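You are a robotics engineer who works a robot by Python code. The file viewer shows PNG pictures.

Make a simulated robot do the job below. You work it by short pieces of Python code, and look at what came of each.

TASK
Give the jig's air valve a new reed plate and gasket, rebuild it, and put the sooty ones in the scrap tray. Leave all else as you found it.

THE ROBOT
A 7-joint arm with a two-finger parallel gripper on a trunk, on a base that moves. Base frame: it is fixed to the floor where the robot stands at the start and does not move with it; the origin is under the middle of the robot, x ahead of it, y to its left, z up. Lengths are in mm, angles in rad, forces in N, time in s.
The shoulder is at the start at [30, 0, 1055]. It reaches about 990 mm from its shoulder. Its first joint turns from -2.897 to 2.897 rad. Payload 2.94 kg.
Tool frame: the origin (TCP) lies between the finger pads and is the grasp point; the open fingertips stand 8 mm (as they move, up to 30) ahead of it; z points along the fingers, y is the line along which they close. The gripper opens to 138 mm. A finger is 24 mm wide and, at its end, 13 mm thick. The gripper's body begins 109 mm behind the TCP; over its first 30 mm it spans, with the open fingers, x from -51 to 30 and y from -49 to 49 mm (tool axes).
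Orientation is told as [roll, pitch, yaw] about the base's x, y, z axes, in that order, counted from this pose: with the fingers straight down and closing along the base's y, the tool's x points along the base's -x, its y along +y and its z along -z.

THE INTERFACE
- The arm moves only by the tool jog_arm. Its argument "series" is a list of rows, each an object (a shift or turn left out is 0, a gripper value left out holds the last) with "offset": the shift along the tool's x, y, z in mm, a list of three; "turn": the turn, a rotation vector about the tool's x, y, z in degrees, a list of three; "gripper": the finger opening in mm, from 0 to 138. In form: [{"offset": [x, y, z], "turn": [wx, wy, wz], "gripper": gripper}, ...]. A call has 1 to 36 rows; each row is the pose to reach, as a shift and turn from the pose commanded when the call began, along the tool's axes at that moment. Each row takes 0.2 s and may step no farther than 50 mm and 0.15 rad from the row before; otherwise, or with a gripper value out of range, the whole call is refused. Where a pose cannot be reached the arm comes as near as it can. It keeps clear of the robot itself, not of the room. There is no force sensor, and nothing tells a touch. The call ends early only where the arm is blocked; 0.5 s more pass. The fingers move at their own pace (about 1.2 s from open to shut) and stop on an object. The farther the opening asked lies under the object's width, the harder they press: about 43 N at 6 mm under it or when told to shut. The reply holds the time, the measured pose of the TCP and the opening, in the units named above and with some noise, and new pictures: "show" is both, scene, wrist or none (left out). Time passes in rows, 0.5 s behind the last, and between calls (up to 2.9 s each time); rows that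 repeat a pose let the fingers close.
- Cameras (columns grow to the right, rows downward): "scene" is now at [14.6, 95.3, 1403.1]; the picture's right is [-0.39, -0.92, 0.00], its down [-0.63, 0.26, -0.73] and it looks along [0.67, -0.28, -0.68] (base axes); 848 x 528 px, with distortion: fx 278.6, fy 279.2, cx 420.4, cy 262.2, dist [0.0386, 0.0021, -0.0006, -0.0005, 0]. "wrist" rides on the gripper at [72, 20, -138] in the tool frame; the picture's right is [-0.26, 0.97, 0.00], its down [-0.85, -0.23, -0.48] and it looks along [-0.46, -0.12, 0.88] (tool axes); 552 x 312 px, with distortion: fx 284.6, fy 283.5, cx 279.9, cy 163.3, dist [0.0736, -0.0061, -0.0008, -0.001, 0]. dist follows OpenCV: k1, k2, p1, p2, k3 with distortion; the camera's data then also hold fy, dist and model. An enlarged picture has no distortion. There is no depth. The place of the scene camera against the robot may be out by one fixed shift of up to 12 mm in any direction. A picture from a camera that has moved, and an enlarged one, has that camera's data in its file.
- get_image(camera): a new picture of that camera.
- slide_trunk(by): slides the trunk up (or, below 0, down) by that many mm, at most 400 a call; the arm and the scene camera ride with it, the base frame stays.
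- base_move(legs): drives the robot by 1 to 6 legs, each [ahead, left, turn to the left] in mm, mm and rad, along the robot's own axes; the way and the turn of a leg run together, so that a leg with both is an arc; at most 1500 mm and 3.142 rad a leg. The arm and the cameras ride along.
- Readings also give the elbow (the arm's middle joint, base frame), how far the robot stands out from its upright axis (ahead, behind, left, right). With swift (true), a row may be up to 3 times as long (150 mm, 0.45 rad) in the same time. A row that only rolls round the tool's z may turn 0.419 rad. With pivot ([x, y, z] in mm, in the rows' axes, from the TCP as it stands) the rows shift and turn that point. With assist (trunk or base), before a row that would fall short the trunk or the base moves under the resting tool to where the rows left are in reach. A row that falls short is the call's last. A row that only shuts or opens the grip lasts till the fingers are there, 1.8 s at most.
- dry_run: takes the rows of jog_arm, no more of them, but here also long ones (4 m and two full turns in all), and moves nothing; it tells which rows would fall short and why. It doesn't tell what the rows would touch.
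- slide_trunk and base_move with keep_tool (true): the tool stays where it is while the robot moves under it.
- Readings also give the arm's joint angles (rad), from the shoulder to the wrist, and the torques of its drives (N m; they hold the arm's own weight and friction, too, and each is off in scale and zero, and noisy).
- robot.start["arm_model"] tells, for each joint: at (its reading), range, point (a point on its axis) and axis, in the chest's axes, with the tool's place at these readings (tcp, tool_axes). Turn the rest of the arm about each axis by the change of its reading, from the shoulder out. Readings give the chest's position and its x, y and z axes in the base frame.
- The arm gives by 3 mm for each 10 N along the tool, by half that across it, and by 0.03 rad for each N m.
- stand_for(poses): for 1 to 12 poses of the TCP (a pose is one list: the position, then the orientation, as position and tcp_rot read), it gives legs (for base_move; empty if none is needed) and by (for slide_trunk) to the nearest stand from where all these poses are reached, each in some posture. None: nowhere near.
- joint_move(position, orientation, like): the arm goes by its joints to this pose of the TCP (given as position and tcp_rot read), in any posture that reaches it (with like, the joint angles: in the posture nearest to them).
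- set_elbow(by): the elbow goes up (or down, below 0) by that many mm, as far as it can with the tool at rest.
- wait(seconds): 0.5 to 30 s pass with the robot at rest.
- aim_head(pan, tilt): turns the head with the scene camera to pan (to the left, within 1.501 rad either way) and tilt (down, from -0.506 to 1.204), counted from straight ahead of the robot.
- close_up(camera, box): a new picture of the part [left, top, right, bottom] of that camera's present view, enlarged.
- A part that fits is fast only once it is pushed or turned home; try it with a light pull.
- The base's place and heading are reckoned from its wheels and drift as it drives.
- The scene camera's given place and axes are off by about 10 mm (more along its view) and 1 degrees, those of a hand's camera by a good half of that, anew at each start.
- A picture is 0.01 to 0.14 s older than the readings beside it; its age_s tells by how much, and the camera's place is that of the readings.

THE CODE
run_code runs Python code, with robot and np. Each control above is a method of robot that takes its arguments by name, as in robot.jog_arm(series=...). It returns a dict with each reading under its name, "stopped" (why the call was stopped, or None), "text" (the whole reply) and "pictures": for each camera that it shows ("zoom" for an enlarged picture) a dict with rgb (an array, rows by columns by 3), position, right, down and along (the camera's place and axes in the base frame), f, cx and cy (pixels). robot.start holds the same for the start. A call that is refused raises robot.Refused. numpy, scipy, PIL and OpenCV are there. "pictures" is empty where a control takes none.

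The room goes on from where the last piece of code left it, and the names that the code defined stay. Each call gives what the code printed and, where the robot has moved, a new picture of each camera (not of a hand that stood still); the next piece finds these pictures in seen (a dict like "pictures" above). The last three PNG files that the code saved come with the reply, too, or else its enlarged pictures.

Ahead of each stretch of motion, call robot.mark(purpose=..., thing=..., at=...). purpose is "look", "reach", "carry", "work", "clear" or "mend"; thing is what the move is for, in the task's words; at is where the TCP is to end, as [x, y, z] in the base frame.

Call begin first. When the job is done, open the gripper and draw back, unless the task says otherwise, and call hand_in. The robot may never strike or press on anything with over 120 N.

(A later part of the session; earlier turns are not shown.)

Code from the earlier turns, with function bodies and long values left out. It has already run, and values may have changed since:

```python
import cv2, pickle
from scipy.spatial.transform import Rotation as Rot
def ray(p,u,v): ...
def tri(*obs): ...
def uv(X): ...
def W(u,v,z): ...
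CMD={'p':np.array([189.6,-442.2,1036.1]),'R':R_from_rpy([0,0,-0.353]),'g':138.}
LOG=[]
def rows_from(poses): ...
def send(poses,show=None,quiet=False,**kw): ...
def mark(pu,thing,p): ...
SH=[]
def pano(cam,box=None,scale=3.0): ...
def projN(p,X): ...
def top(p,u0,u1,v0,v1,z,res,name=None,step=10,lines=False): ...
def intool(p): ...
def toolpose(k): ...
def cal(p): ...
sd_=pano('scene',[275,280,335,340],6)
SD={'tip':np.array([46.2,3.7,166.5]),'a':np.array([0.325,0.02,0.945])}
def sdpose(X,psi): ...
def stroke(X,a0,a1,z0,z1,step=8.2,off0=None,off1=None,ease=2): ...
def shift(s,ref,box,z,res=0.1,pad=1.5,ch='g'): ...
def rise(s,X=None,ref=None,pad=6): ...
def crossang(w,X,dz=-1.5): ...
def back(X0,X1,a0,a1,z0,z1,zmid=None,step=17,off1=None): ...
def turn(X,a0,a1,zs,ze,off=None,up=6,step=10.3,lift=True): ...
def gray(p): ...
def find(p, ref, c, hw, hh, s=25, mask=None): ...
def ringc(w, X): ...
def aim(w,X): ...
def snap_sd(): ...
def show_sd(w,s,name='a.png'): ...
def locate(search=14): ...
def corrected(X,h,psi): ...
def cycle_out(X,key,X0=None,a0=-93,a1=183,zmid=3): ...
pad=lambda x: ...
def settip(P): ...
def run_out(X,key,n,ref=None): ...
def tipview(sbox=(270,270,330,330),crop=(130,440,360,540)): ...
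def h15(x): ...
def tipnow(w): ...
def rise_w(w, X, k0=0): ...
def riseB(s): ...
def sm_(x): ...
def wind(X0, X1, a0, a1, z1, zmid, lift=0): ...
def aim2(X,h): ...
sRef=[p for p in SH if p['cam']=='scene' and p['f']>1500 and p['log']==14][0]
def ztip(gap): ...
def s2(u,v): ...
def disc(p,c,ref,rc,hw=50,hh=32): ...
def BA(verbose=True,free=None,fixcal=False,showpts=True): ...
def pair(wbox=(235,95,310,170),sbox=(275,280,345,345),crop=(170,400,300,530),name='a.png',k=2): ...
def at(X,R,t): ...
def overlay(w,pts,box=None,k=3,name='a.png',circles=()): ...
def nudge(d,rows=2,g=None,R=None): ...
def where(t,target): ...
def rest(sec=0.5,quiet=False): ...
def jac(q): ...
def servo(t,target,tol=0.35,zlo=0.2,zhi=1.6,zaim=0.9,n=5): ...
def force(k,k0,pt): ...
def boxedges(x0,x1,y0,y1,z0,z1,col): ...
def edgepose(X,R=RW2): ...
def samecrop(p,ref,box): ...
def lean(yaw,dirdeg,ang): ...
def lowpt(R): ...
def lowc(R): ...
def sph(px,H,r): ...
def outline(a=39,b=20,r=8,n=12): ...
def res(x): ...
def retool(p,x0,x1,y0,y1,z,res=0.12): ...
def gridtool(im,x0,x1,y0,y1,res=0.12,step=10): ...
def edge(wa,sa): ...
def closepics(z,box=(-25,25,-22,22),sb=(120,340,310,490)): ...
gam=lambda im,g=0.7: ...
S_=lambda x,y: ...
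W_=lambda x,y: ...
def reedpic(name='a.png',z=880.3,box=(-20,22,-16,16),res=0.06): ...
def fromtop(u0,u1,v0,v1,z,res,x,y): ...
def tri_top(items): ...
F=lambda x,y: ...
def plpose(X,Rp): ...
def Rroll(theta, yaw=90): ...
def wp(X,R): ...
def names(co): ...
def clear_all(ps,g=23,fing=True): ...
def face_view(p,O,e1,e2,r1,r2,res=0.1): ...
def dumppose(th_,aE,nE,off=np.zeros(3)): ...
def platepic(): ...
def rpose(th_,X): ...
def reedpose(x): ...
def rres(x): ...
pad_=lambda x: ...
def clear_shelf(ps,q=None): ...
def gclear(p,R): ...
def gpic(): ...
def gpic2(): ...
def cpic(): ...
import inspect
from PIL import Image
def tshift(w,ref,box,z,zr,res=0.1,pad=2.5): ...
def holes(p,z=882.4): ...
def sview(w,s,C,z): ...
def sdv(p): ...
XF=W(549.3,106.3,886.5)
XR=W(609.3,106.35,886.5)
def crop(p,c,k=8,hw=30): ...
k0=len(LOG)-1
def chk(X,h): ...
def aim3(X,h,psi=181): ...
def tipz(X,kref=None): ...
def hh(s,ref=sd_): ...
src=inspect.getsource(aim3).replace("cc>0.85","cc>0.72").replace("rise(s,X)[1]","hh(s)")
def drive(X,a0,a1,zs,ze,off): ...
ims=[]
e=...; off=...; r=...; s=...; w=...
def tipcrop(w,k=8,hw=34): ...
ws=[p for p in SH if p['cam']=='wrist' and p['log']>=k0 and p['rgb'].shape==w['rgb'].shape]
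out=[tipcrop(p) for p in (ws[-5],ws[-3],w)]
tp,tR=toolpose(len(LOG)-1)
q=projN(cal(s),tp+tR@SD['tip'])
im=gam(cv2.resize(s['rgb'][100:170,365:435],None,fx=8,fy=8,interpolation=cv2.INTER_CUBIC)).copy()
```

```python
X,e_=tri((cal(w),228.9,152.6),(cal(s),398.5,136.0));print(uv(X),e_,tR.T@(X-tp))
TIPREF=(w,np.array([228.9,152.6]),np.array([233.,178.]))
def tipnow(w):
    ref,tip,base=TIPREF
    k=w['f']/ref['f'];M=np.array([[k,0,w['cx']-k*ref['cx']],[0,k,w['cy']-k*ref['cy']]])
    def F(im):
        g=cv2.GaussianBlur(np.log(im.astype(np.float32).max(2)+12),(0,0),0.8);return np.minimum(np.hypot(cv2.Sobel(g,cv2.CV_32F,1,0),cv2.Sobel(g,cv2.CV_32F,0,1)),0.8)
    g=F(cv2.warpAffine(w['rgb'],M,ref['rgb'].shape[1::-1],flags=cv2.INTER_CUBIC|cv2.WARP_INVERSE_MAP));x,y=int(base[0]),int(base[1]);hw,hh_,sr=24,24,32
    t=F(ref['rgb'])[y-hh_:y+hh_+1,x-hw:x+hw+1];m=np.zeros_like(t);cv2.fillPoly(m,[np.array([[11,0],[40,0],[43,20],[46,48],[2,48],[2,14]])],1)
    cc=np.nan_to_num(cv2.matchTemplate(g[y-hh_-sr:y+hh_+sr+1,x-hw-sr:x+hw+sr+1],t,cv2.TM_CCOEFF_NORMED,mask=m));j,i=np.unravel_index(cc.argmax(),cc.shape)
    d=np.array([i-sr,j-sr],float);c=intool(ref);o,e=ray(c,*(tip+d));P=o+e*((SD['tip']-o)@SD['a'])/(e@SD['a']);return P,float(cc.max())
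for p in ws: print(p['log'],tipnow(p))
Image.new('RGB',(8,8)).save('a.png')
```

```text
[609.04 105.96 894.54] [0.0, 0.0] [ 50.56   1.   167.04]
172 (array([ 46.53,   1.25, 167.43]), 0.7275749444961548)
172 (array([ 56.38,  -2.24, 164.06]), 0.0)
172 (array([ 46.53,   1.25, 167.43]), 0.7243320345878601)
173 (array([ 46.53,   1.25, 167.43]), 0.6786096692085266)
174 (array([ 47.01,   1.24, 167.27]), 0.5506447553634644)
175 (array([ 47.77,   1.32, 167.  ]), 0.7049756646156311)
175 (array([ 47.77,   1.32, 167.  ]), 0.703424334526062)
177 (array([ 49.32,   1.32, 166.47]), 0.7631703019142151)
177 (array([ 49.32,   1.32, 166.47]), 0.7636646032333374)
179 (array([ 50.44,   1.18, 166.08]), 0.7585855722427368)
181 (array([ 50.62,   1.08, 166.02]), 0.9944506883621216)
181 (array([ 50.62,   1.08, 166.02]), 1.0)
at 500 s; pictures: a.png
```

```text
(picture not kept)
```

```python
SD['tip']=np.array([50.65,1.03,166.8]);a=np.array([0.338,0.008,0.941]);SD['a']=a/np.linalg.norm(a)
def hr(s,ref=sRef):
    a=shift(s,ref,(606,615,101.3,111.3),886.5,pad=6,ch='s');b=shift(s,ref,(544,556,44,58),886.5,ch='g')
    return round((a[0]-b[0])*1.06,2),a.round(2),b.round(2)
def aim3(X,h):
    locate();w,s=snap_sd();P,cc=tipnow(w)
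    if cc>0.45 and np.linalg.norm(P-SD['tip'])<2.5:
        d=P-SD['tip'];SD['tip']=P;a=SD['a']+d/165;SD['a']=a/np.linalg.norm(a)
    C,sc=ringc(w,X+[0,0,h]);tp,tR=toolpose(len(LOG)-1)
    e=C-(tp+tR@SD['tip']);print('aim',uv(e),'ring off',uv(C-X)[:2],'ring',round(sc),'tip seen',P,round(cc,2),SD['a'], hh(s) if X is XF else hr(s))
    im=cv2.resize(w['rgb'][40:220,160:300],None,fx=2,fy=2,interpolation=cv2.INTER_CUBIC)
    for Y in (C,tp+tR@SD['tip']): cv2.circle(im,tuple(np.round((projN(cal(w),Y)-[160,40]+.5)*2-.5).astype(int).tolist()),1,(255,0,0),-1)
    ims.append(im);ims.append(cv2.resize(crossang(w,X,h-1.5),(360,360)));ims.append(cv2.resize(s['rgb'][120:300,340:480],None,fx=2,fy=2,interpolation=cv2.INTER_CUBIC))
    off=CMD['p']+CMD['R']@SD['tip']+e-X;off[2]=0;return off,e
ims=[]
off,e=aim3(XR,3.6);print(uv(off))
ps=stroke(XR,123,-143,-2,-2.6,step=8.55,ease=1.6);m,qs=clear_shelf(ps);print(m,qs[-1]);print(robot.dry_run(series=rows_from(ps))['text'])
r=drive(XR,123,-143,-1.9,-2.6,off);tipz(XR)
if not r['stopped']:
    r=send(wind(XR,XR,-143,127,7.5,9,lift=8.5),swift=True)
    off,e=aim3(XR,3.0)
Image.fromarray(np.hstack([im[:360] for im in ims])).save('a.png')
```

```text
aim [-0.36  0.81 -4.63] ring off [-0.6   0.35] ring 104 tip seen [ 50.57   1.01 166.83] 0.99 [0.34 0.01 0.94] (np.float64(3.18), array([2.67, 0.51, 0.9 ]), array([-0.33, -0.05,  0.99]))
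[ 0.34 -0.47  0.  ]
119.4 [-0.56  0.66 -0.3   1.04  0.07  1.79  2.79  0.    0.  ]
would fall short: row 23, 24, 25, 26, 27, 28, 29, 30, 31 (row 23: joint 6, 7 at its end (1 is at the shoulder); short by 2.0 mm and 1.152 rad; another posture of the arm reaches the last pose; with assist the robot looks for a place from which the rows are in reach)
t 508.0 cmd [ 616.59  111.15 1058.01] err [-2.47  0.79  2.09] rot err [-0.04 -0.51  0.12] gap 33.2 
  q [-0.55  0.65 -0.26  1.05  0.05  1.78  2.81] tq [  0.24 -15.99  -0.73  -5.47  -0.08   0.43   0.04] elbow [ 354.14   50.81 1322.1 ] trunk [-275.0, 179.0]
  tip at [-0.31  0.12 -0.26]
t 512.5 cmd [ 614.24   99.17 1068.11] err [-0.94  0.22 -0.01] rot err [-0.2   0.02  0.17] gap 33.2 
  q [-0.11  0.44  0.1   1.35  0.27  1.5  -2.05] tq [ -0.05 -15.51   0.98  -6.73   0.53   0.4    0.08] elbow [ 324.38  -46.13 1366.5 ] trunk [-275.0, 179.0]
aim [-0.15  1.42 -3.94] ring off [-0.6  0.4] ring 103 tip seen [ 51.78   1.08 166.39] 0.83 [0.34 0.01 0.94] (np.float64(2.4), array([2.01, 0.4 , 0.84]), array([-0.26, -0.07,  0.99]))
at 513 s; pictures: scene, wrist, a.png
```

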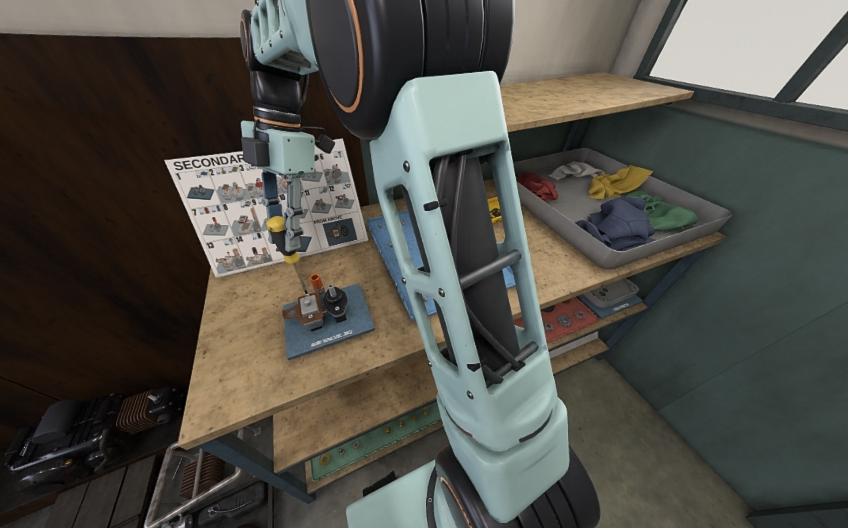

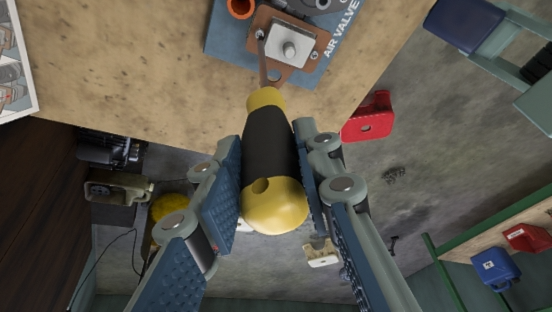

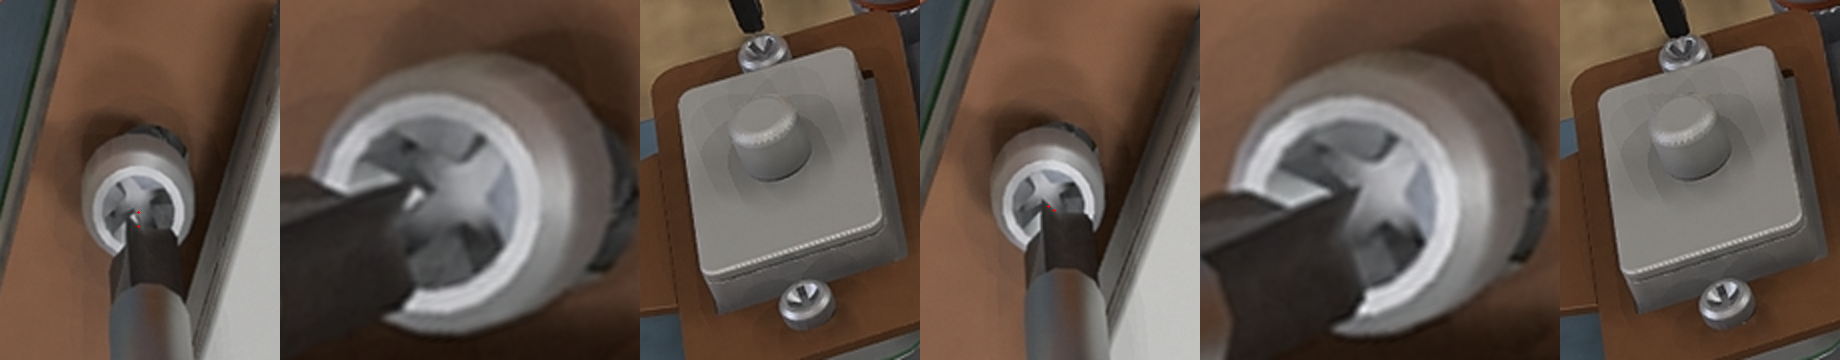

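```python
ims=[]
for h in (2.4,1.8):
    r=drive(XR,130,-141,h-4.8,h-5.4,off);tipz(XR)
    if r['stopped']: break
    r=send(wind(XR,XR,-141,130,h+4.5,h+6,lift=8.5),swift=True)
    if r['stopped']: break
    off,e=aim3(XR,h)
Image.fromarray(np.hstack([im[:360] for im in ims])).save('a.png')
```

```text
t 520.2 cmd [ 616.54  111.69 1057.55] err [-1.95  1.59  3.15] rot err [-0.25 -0.58 -0.02] gap 33.2 
  q [-0.56  0.65 -0.28  1.05  0.05  1.78  2.77] tq [ -0.52 -15.19  -1.09  -4.32  -0.07   0.31   0.08] elbow [ 356.52   51.58 1322.6 ] trunk [-275.0, 179.0]
  tip at [ 0.19  0.34 -0.53]
t 524.7 cmd [ 614.66   99.38 1067.45] err [-3.6   0.03 -0.05] rot err [ 0.25 -0.03  0.19] gap 33.2 
  q [-0.13  0.45  0.07  1.34  0.28  1.52 -2.11] tq [  0.27 -15.19   0.94  -6.86   0.68   0.41   0.09] elbow [ 329.46  -42.56 1365.7 ] trunk [-275.0, 179.0]
aim [ 1.51  1.17 -4.16] ring off [-0.45  0.25] ring 126 tip seen [ 52.57   1.   166.11] 0.79 [0.35 0.01 0.94] (np.float64(1.43), array([1.11, 0.31, 0.82]), array([-0.24, -0.06,  0.99]))
t 532.2 cmd [ 617.03  111.79 1056.9 ] err [-1.58 -0.85  3.2 ] rot err [-0.08 -0.34  0.12] gap 33.2 
  q [-0.58  0.67 -0.31  1.03  0.07  1.8   2.76] tq [ -0.2  -14.95  -1.11  -5.35   0.04   0.21  -0.01] elbow [ 356.66   54.08 1317.2 ] trunk [-275.0, 179.0]
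  tip at [-0.05  0.18 -0.81]
t 536.8 cmd [ 614.69   99.35 1066.8 ] err [-2.56  0.35 -1.1 ] rot err [ 0.15 -0.1   0.18] gap 33.2 
  q [-0.14  0.46  0.04  1.33  0.3   1.53 -2.12] tq [  0.27 -15.44   0.75  -6.89   0.55   0.51   0.02] elbow [ 327.54  -39.96 1361.6 ] trunk [-275.0, 179.0]
aim [ 0.77  0.75 -4.44] ring off [-0.6  0.3] ring 116 tip seen [ 53.77   1.07 165.66] 0.8 [0.36 0.01 0.93] (np.float64(1.06), array([0.73, 0.23, 0.85]), array([-0.27, -0.06,  0.99]))
at 537 s; pictures: scene, wrist, a.png
```

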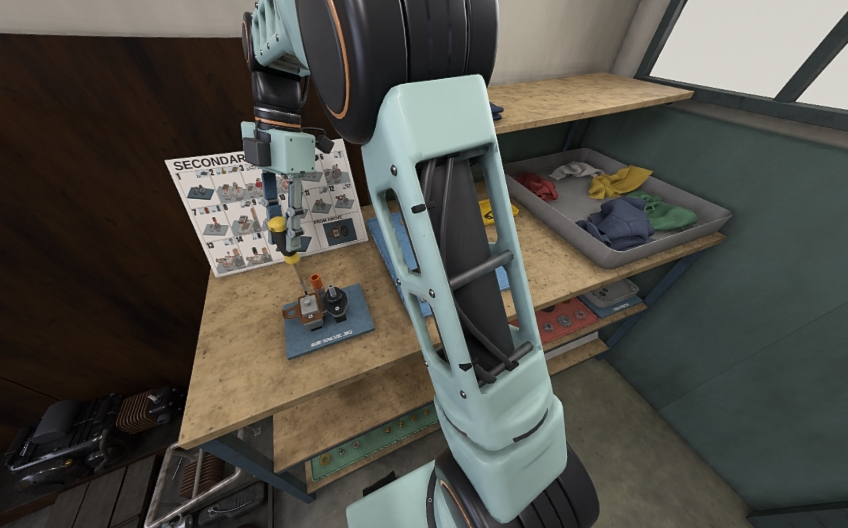

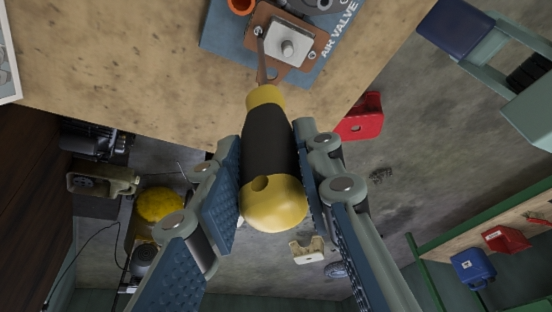

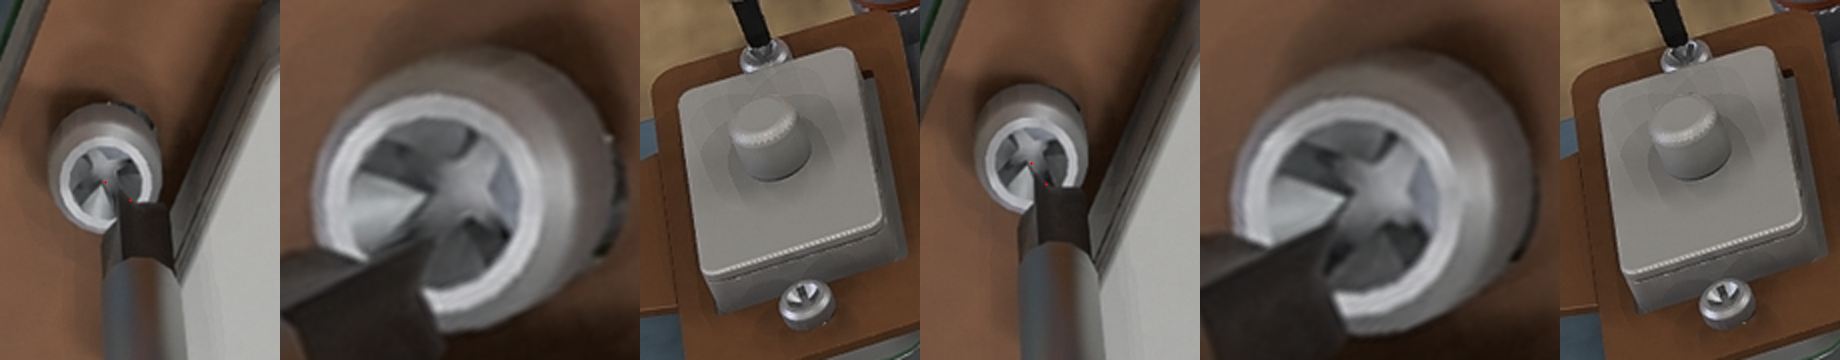

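```python
ims=[];h=1.2
r=drive(XR,130,-141,h-4.5,h-5.0,off);tipz(XR)
if not r['stopped']:
    r=send(wind(XR,XR,-141,130,h+4.8,h+6.5,lift=8.5),swift=True)
    off,e=aim3(XR,h)
Image.fromarray(np.hstack([im[:360] for im in ims])).save('a.png')
```

```text
t 544.3 cmd [ 616.92  111.58 1056.64] err [-2.74  1.66  3.16] rot err [-0.09 -0.21  0.05] gap 33.2 
  q [-0.6   0.68 -0.36  1.03  0.09  1.81  2.74] tq [  0.15 -15.24  -1.27  -4.88  -0.15   0.27   0.09] elbow [ 356.74   61.99 1314.2 ] trunk [-275.0, 179.0]
  tip at [-0.15  0.11 -1.13]
t 548.8 cmd [ 614.73   99.29 1066.44] err [-1.33  0.98  0.96] rot err [0.1  0.08 0.02] gap 33.2 
  q [-0.15  0.46  0.04  1.33  0.3   1.54 -2.12] tq [  0.27 -15.7    0.69  -6.46   0.66   0.34   0.09] elbow [ 329.27  -36.55 1361.6 ] trunk [-275.0, 179.0]
aim [ 0.61  1.   -4.85] ring off [-0.45  0.35] ring 117 tip seen [ 55.23   1.22 165.1 ] 0.76 [0.37 0.01 0.93] (np.float64(0.32), array([0.06, 0.2 , 0.85]), array([-0.24,  0.  ,  0.99]))
at 549 s; pictures: scene, wrist, a.png
```

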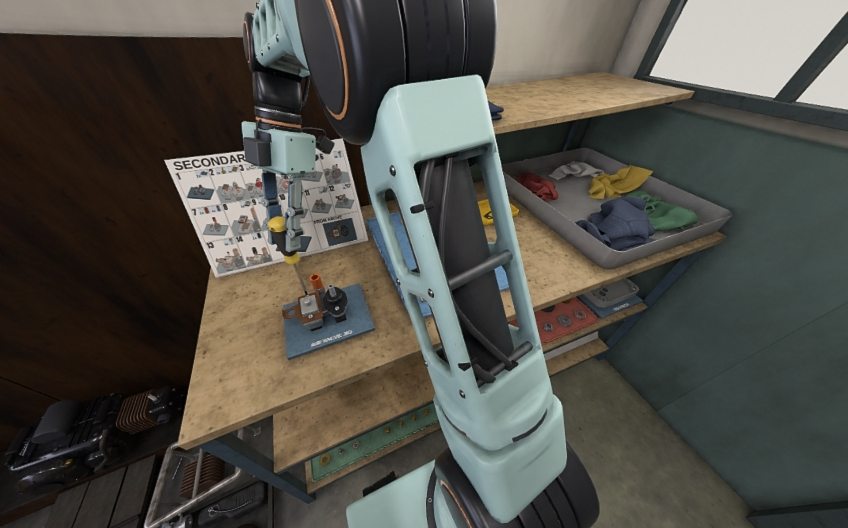

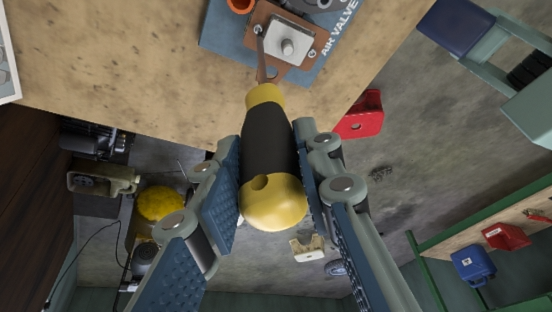

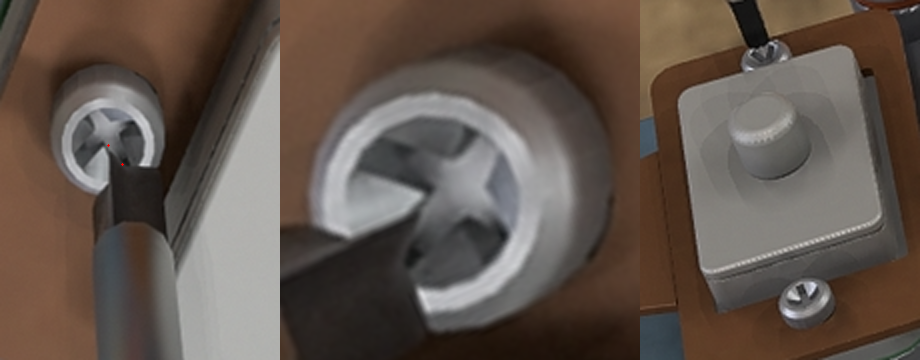

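```python
def seg(X,a0,a1,z0,z1,o0,o1,step=8.5):
    n=max(1,int(np.ceil(abs(a1-a0)/step)))
    if n>4: return stroke(X,a0,a1,z0,z1,step=step,off0=o0,off1=o1,ease=1.6)
    return [(*sdpose(X+o0+(o1-o0)*f+[0,0,z0+(z1-z0)*f],a0+(a1-a0)*f),None) for f in np.arange(1,n+1)/n]
def rd(psi):
    L=LOG[-1];print(psi,'tq',L['tq'],'rot',np.degrees(Rot.from_matrix(L['Rm']@L['R'].T).as_rotvec()).round(2),'dz',round((L['pm']-L['p'])[2],1),'gap',L['gap']);return L['tq'][6]
print(uv(off));oo=off*0.6
zs=-4.3
r=send([(*sdpose(XR+off+[0,0,z],130),None) for z in (zs+4,zs)]+seg(XR,130,30,zs,zs-0.2,off,oo),quiet=True);psi=30;t0=rd(psi)
while psi>-141 and not r['stopped']:
    a1=max(psi-16,-141);r=send(seg(XR,psi,a1,-4.5,-4.5,oo,oo),quiet=True);psi=a1;t=rd(psi)
    if abs(t)>0.25 or (LOG[-1]['pm']-LOG[-1]['p'])[2]>5.5: break
w,s=chk(XR,0);print(hr(s))
```

```text
[ 1.5  -0.31  0.  ]
30 tq [-0.24 -7.93  0.49 -4.7   0.29 -0.14  0.04] rot [-0.2  -0.42  0.18] dz 3.7 gap 33.2
14 tq [ 0.2  -7.57  0.28 -4.93  0.16 -0.09  0.  ] rot [-0.31 -0.34  0.14] dz 4.3 gap 33.2
-2 tq [-0.4  -7.9   0.4  -5.02  0.03 -0.08  0.04] rot [-0.44 -0.35  0.15] dz 3.1 gap 33.2
-18 tq [-1.25 -8.78  0.91 -5.04  0.47 -0.32  0.06] rot [-0.47 -0.33  0.33] dz 3.8 gap 33.2
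-34 tq [ 0.03 -9.86 -0.09 -5.78 -0.07 -0.21  0.04] rot [-0.2  -0.46  0.05] dz 4.0 gap 33.2
-50 tq [-0.33 -9.93  0.03 -5.42  0.11 -0.34  0.06] rot [ 0.02 -0.32  0.09] dz 2.4 gap 33.2
-66 tq [ -0.49 -12.5   -0.49  -5.18  -0.33   0.04   0.04] rot [-0.01 -0.26  0.08] dz 4.2 gap 33.2
-82 tq [ -0.39 -12.87  -0.94  -4.34  -0.29  -0.11   0.06] rot [ 0.08 -0.01  0.1 ] dz 4.1 gap 33.2
-98 tq [ -0.5  -14.29  -0.8   -5.18  -0.14   0.25   0.05] rot [-0.1  -0.12  0.07] dz 3.6 gap 33.2
-114 tq [ -0.34 -15.55  -1.36  -4.71  -0.27   0.3    0.04] rot [-0.2  -0.24  0.26] dz 4.1 gap 33.2
-130 tq [ -0.72 -16.66  -1.49  -5.35  -0.17   0.39   0.05] rot [-0.3  -0.21  0.12] dz 4.2 gap 33.2
-141 tq [ -0.29 -15.13  -1.14  -4.77   0.1    0.48   0.04] rot [-0.28 -0.31  0.23] dz 4.3 gap 33.2
tip [ 0.54  0.37 -1.34] inhand [ 55.23   1.22 165.1 ] 0.61 
(np.float64(-5.98), array([-4.5 ,  6.  ,  0.37]), array([ 1.15,  0.99, -0.04]))
at 561 s; pictures: scene, wrist, a.png
```

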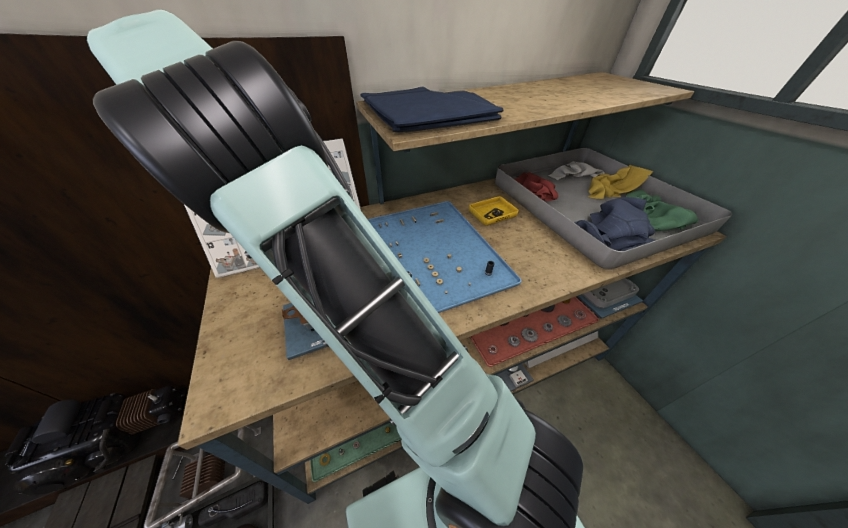

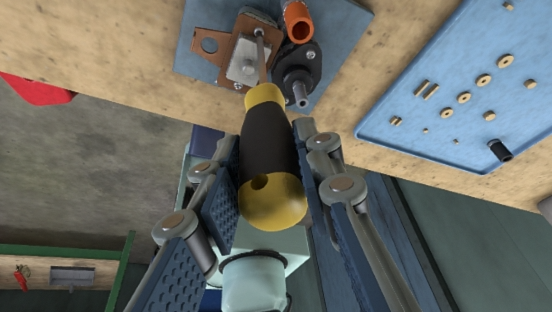

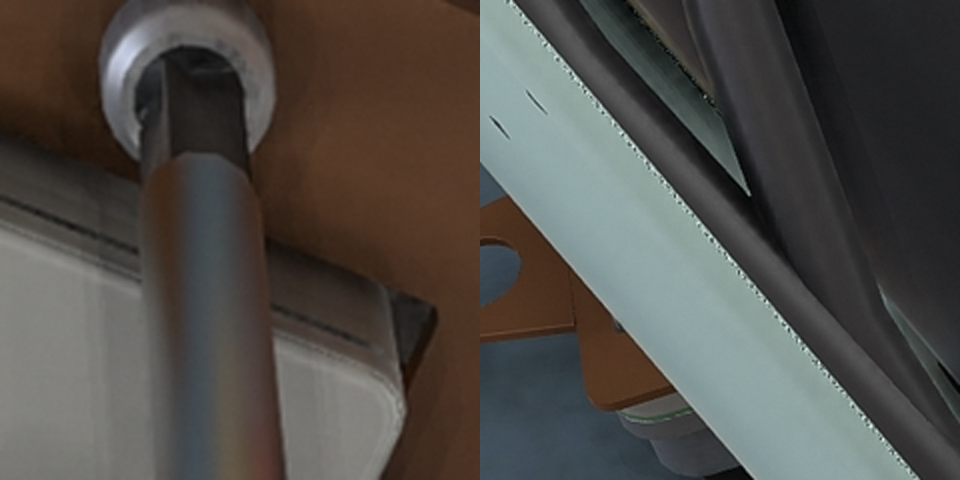

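```python
ims=[]
r=send(wind(XR,XR,-141,130,5.5,7,lift=8.5),swift=True)
off,e=aim3(XR,0.6);w,s=snap_sd()
Image.fromarray(np.hstack([im[:360] for im in ims])).save('a.png')
Image.fromarray(np.hstack([gam(top(cal(p),600,622,96,116,886.5,0.05,None,5)) for p in [sRef,s]])).save('b.png')
```

```text
t 565.2 cmd [ 614.78   99.22 1065.86] err [-1.79  2.18  1.84] rot err [-0.15 -0.   -0.11] gap 33.2 
  q [-0.17  0.46  0.    1.33  0.33  1.54 -2.13] tq [ -0.31 -15.66   0.48  -6.72   0.49   0.5    0.01] elbow [ 329.52  -37.52 1362.2 ] trunk [-275.0, 179.0]
aim [ 1.14 -1.03 -6.32] ring off [-0.5  0.4] ring 136 tip seen [ 52.39  -0.04 166.23] 0.39 [0.37 0.01 0.93] (np.float64(-0.11), array([-0.28,  0.01,  0.9 ]), array([-0.17, -0.07,  0.99]))
at 565 s; pictures: scene, wrist, a.png, b.png
```

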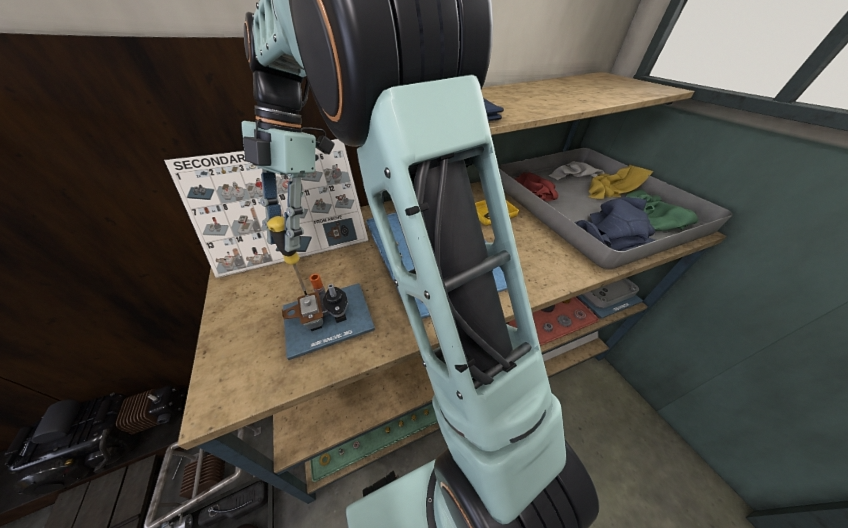

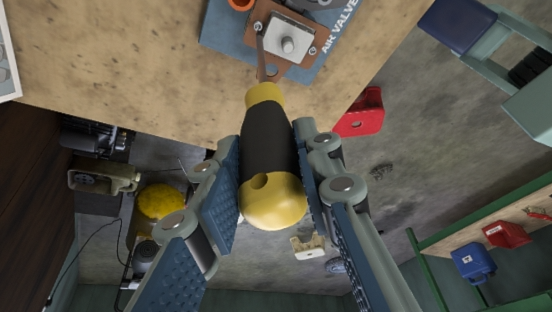

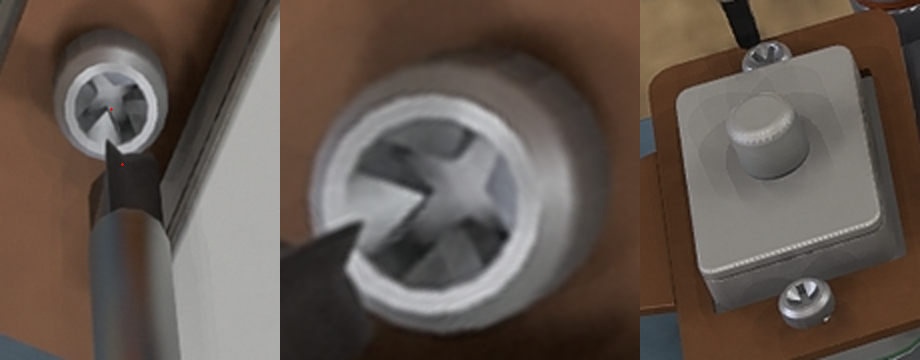

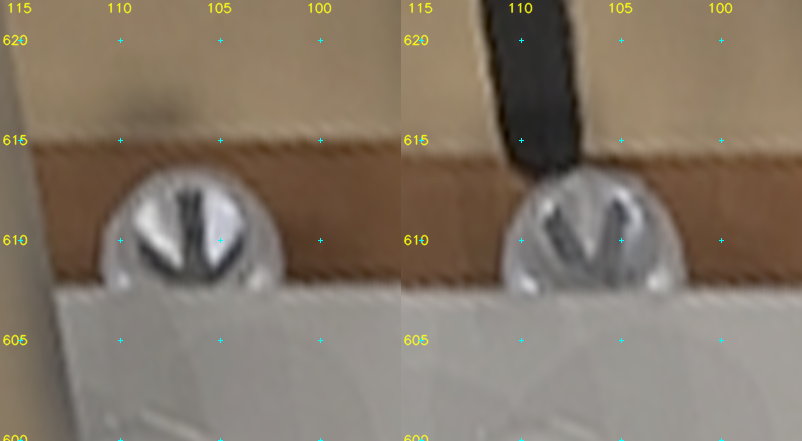

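```python
im,o=tipcrop(w);print(o)
tp,tR=toolpose(len(LOG)-1);q=projN(cal(s),tp+tR@SD['tip']);print(q)
b=gam(cv2.resize(s['rgb'][105:173,360:428],None,fx=8,fy=8,interpolation=cv2.INTER_CUBIC)).copy();cv2.circle(b,tuple(int(v) for v in (q-[360,105]+.5)*8),3,(255,0,0),-1)
Image.fromarray(np.hstack([im,b])).save('a.png')
```

```text
(186, 87)
[394.36 141.19]
at 565 s; pictures: a.png
```

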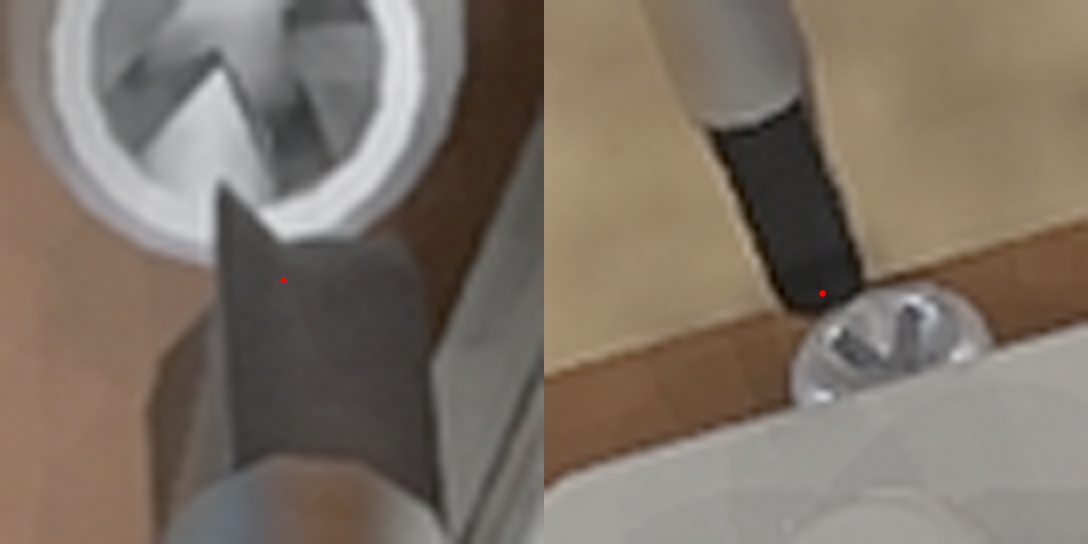

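```python
pw=np.array([186+(219+45)/8-.5,87+(180+33)/8-.5]);X,e_=tri((cal(w),*pw),(cal(s),360+(843-544)/8-.5,105+315/8-.5));print(uv(X),e_,tR.T@(X-tp))
TIPREF=(w,pw,pw+[4.1,25.4]);Pn=tR.T@(X-tp)
if np.linalg.norm(Pn-SD['tip'])<2.5:
    SD['tip']=Pn;a=np.array([0.315+(Pn[0]-46.76)/170,0.008,0.93]);a[2]=np.sqrt(1-a[0]**2);SD['a']=a/np.linalg.norm(a)
    ims=[];off,e=aim3(XR,0.6);print(uv(off));oo=off*0.8
    zs=-5.6
    r=send([(*sdpose(XR+off+[0,0,z],131),None) for z in (2.5,-1.5,zs)]+seg(XR,131,107,zs,zs,off,oo),quiet=True);psi=107;t=rd(psi)
    while psi>0 and not r['stopped'] and abs(t)<0.25:
        a1=psi-16;r=send(seg(XR,psi,a1,zs,zs,oo,oo),quiet=True);psi=a1;t=rd(psi)
        if (LOG[-1]['pm']-LOG[-1]['p'])[2]>5.5: break
w,s=chk(XR,0);print(hr(s))
```

```text
[608.04 107.53 891.21] [0.07, 0.07] [ 56.44   1.12 167.  ]
aim [ 0.77 -0.9  -4.05] ring off [-0.5   0.35] ring 146 tip seen [ 56.4    1.07 167.02] 0.99 [0.37 0.01 0.93] (np.float64(-0.07), array([-0.24,  0.02,  0.9 ]), array([-0.17, -0.07,  0.99]))
[ 1.15 -1.07  0.  ]
107 tq [ -0.96 -12.62   0.5   -5.68   0.41   0.26   0.05] rot [ 0.16 -0.47 -0.27] dz 2.4 gap 33.2
91 tq [ -0.17 -11.2   -0.01  -6.36   0.41   0.03   0.03] rot [ 0.15 -0.49 -0.12] dz 2.4 gap 33.2
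75 tq [  0.54 -10.17  -0.17  -5.75   0.3   -0.08   0.01] rot [ 0.24 -0.48 -0.28] dz 2.3 gap 33.2
59 tq [ -0.53 -10.96   0.32  -6.89   0.21  -0.2    0.11] rot [ 0.11 -0.44  0.16] dz 2.6 gap 33.2
43 tq [ -0.04 -10.13   0.56  -6.63   0.62  -0.29   0.09] rot [ 0.1  -0.34  0.53] dz 2.8 gap 33.2
27 tq [-0.28 -9.56  0.73 -7.25  0.64 -0.24  0.14] rot [ 0.07 -0.46  0.05] dz 1.2 gap 33.2
11 tq [-0.11 -9.59  0.39 -7.35  0.41 -0.41  0.14] rot [-0.12 -0.51 -0.07] dz 2.8 gap 33.2
-5 tq [  0.05 -10.11   0.02  -6.86  -0.2   -0.1    0.09] rot [-0.02 -0.32  0.18] dz 2.6 gap 33.2
tip [-0.52  0.39 -3.44] inhand [ 56.12   0.97 167.13] 0.63 
(np.float64(-0.38), array([-0.66,  0.07,  0.78]), array([-0.3 ,  0.07,  0.99]))
at 573 s; pictures: scene, wrist, a.png
```

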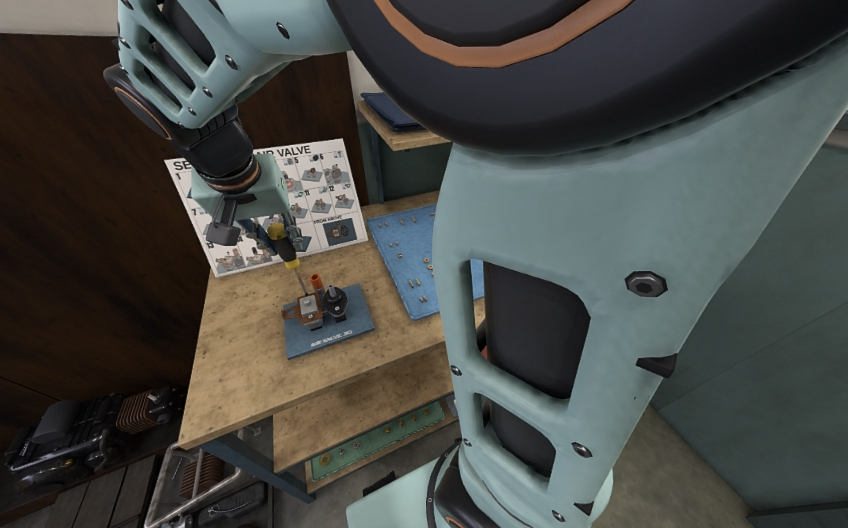

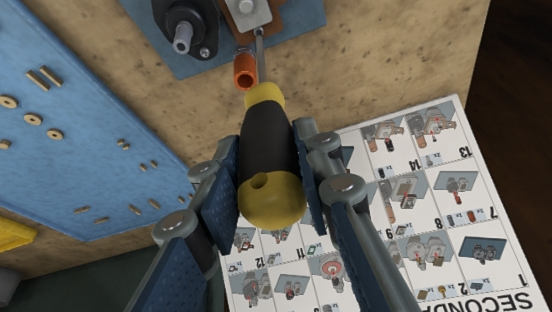

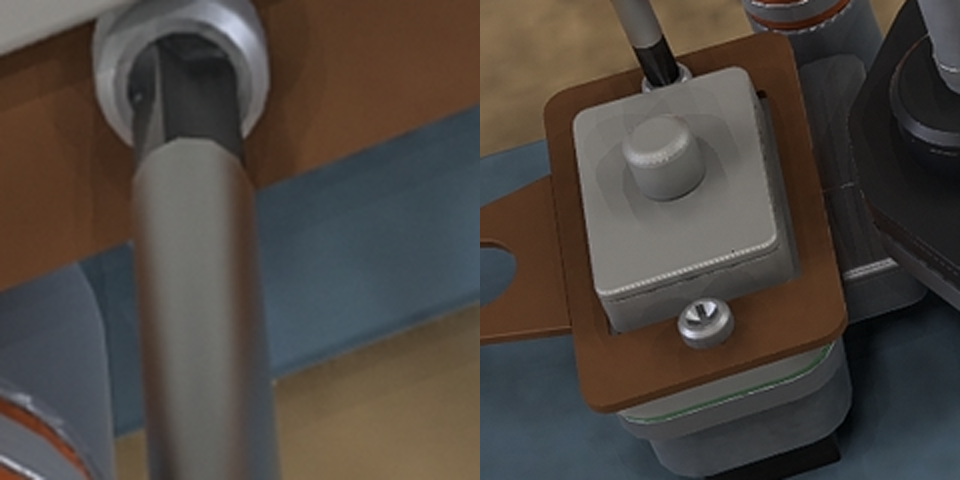

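```python
scn=[p for p in SH if p['cam']=='scene' and p['log']>=172 and p['rgb'].shape==s['rgb'].shape]
seen_=set()
for p in scn:
    if p['log'] in seen_: continue
    seen_.add(p['log'])
    b=shift(p,sd_,(544,556,44,58),886.5,ch='g');c=shift(p,sd_,(555,585,132,156),882.5,ch='s',pad=2.5);d=shift(p,sd_,(552,570,86,98),892.5,ch='g',pad=2.5);d2=shift(p,sd_,(594,606,86,98),892.5,ch='g',pad=2.5);c2=shift(p,sd_,(536,552,80,96),882.5,ch='s',pad=2.5)
    print(p['log'],'bracket tab',(c-b*[1,1,0]).round(2),'br. corner',(c2-b*[1,1,0]).round(2),'cover front',(d-b*[1,1,0]).round(2),'cover rear',(d2-b*[1,1,0]).round(2))
Image.fromarray(np.hstack([p['rgb'][110:370,240:520] for p in (sd_,scn[0],s)]).repeat(2,0).repeat(2,1)).save('a.png')
```

```text
172 bracket tab [-0.58 -1.08  1.  ] br. corner [-0.43 -1.13  0.92] cover front [ 0.09 -0.25  0.98] cover rear [ 0.07 -0.27  0.99]
173 bracket tab [-0.58 -1.11  1.  ] br. corner [-0.42 -1.09  0.93] cover front [ 0.12 -0.25  0.98] cover rear [ 0.07 -0.27  0.99]
174 bracket tab [-0.57 -1.08  0.99] br. corner [-0.43 -1.12  0.94] cover front [ 0.12 -0.29  0.98] cover rear [ 0.07 -0.29  0.99]
175 bracket tab [-0.58 -1.09  0.99] br. corner [-0.46 -1.12  0.92] cover front [ 0.09 -0.26  0.98] cover rear [ 0.06 -0.28  0.99]
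177 bracket tab [-0.55 -1.06  0.99] br. corner [-0.45 -1.05  0.93] cover front [ 0.11 -0.23  0.98] cover rear [ 0.13 -0.25  0.99]
179 bracket tab [-0.56 -1.1   1.  ] br. corner [-0.42 -1.08  0.93] cover front [ 0.12 -0.26  0.98] cover rear [ 0.08 -0.28  0.99]
181 bracket tab [-0.59 -1.11  0.99] br. corner [-0.36 -1.09  0.92] cover front [ 0.08 -0.29  0.98] cover rear [ 0.05 -0.25  0.99]
183 bracket tab [-0.59 -1.12  1.  ] br. corner [-0.4  -1.12  0.92] cover front [ 0.08 -0.24  0.98] cover rear [ 0.07 -0.24  0.99]
185 bracket tab [-0.58 -1.11  0.99] br. corner [-0.33 -1.16  0.92] cover front [ 0.08 -0.31  0.98] cover rear [ 0.04 -0.28  0.99]
187 bracket tab [-0.57 -1.1   1.  ] br. corner [-0.4  -1.12  0.92] cover front [ 0.06 -0.21  0.98] cover rear [ 0.08 -0.26  0.99]
189 bracket tab [-0.6  -1.09  1.  ] br. corner [-0.39 -1.09  0.92] cover front [ 0.09 -0.31  0.98] cover rear [ 0.05 -0.23  0.99]
201 bracket tab [-2.17 -1.69  0.97] br. corner [-3.61  1.51  0.04] cover front [-3.61  1.51  0.26] cover rear [ 1.39 -3.49  0.44]
202 bracket tab [-0.67 -0.81  1.  ] br. corner [-0.34 -0.92  0.94] cover front [ 0.16 -0.07  0.98] cover rear [0.03 0.07 0.99]
210 bracket tab [-0.86 -0.04  0.99] br. corner [-0.32 -0.16  0.96] cover front [0.07 0.44 0.99] cover rear [-0.08  0.56  0.99]
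at 573 s; pictures: a.png
```

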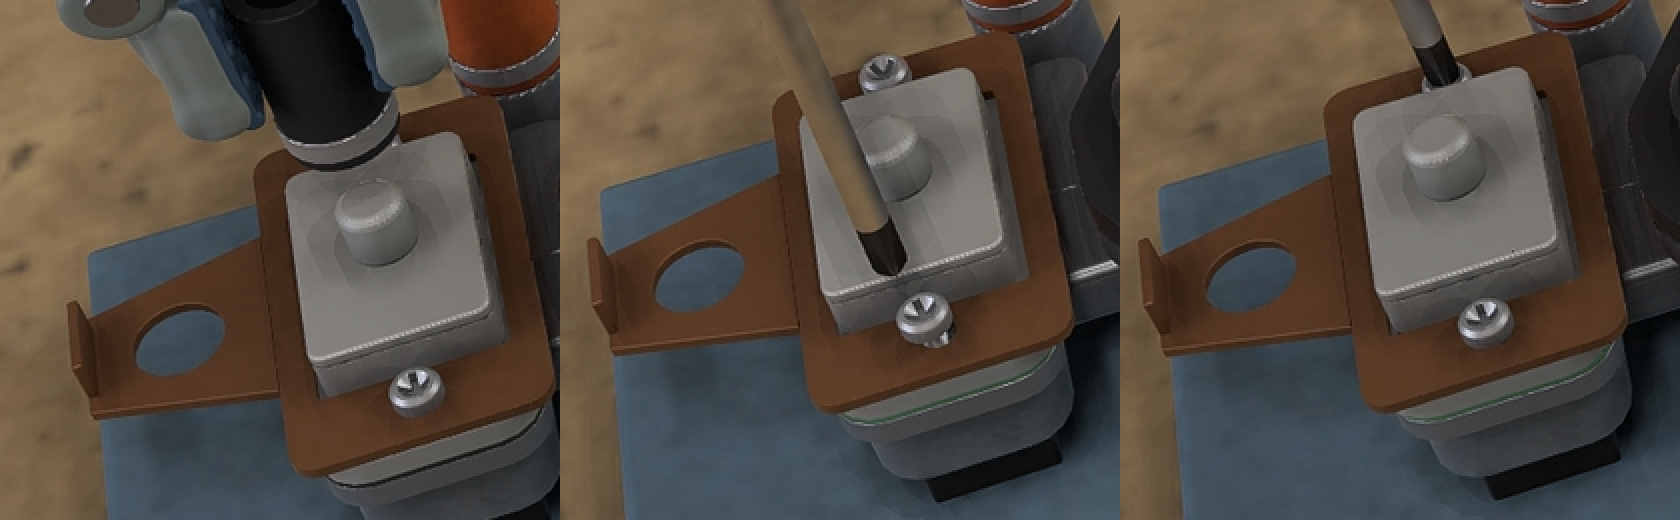

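```python
def headcrop(X,psi):
    w=pano('wrist',[230,12,305,62],6);q=projN(intool(w),SD['tip']);x,y=int(q[0]),int(q[1])+12
    im=gam(cv2.resize(w['rgb'][y-42:y+42,x-42:x+42],None,fx=4,fy=4,interpolation=cv2.INTER_CUBIC)).copy();cv2.putText(im,str(psi),(4,16),0,0.6,(255,255,0),1);return im
cr=[headcrop(XR,psi)]
for i in range(4):
    a1=psi-16;r=send(seg(XR,psi,a1,zs,zs,oo,oo),quiet=True);psi=a1;t=rd(psi);cr.append(headcrop(XR,psi))
    if r['stopped'] or abs(t)>0.25 or (LOG[-1]['pm']-LOG[-1]['p'])[2]>4.5: break
Image.fromarray(np.hstack(cr)).save('b.png')
w,s=chk(XR,0);print(hr(s))
```

```text
-21 tq [  0.69 -11.49  -0.21  -6.54  -0.58   0.02   0.11] rot [ 0.13 -0.2   0.12] dz 3.4 gap 33.2
-37 tq [  0.91 -11.5   -0.81  -5.37  -0.52  -0.05   0.2 ] rot [ 0.02 -0.26  0.19] dz 2.3 gap 33.2
-53 tq [ -0.1  -12.49  -0.82  -5.58  -0.63   0.27   0.17] rot [-0.04 -0.31  0.17] dz 2.6 gap 33.2
-69 tq [ -0.33 -13.22  -0.8   -5.09  -0.39   0.33   0.24] rot [ 0.11 -0.28  0.35] dz 2.8 gap 33.2
tip [-0.38  1.04 -3.6 ] inhand [ 55.7    0.84 167.3 ] 0.61 
(np.float64(6.76), array([ 6.  , -0.5 ,  0.39]), array([-0.38, -0.2 ,  0.43]))
at 576 s; pictures: scene, wrist, b.png, a.png
```

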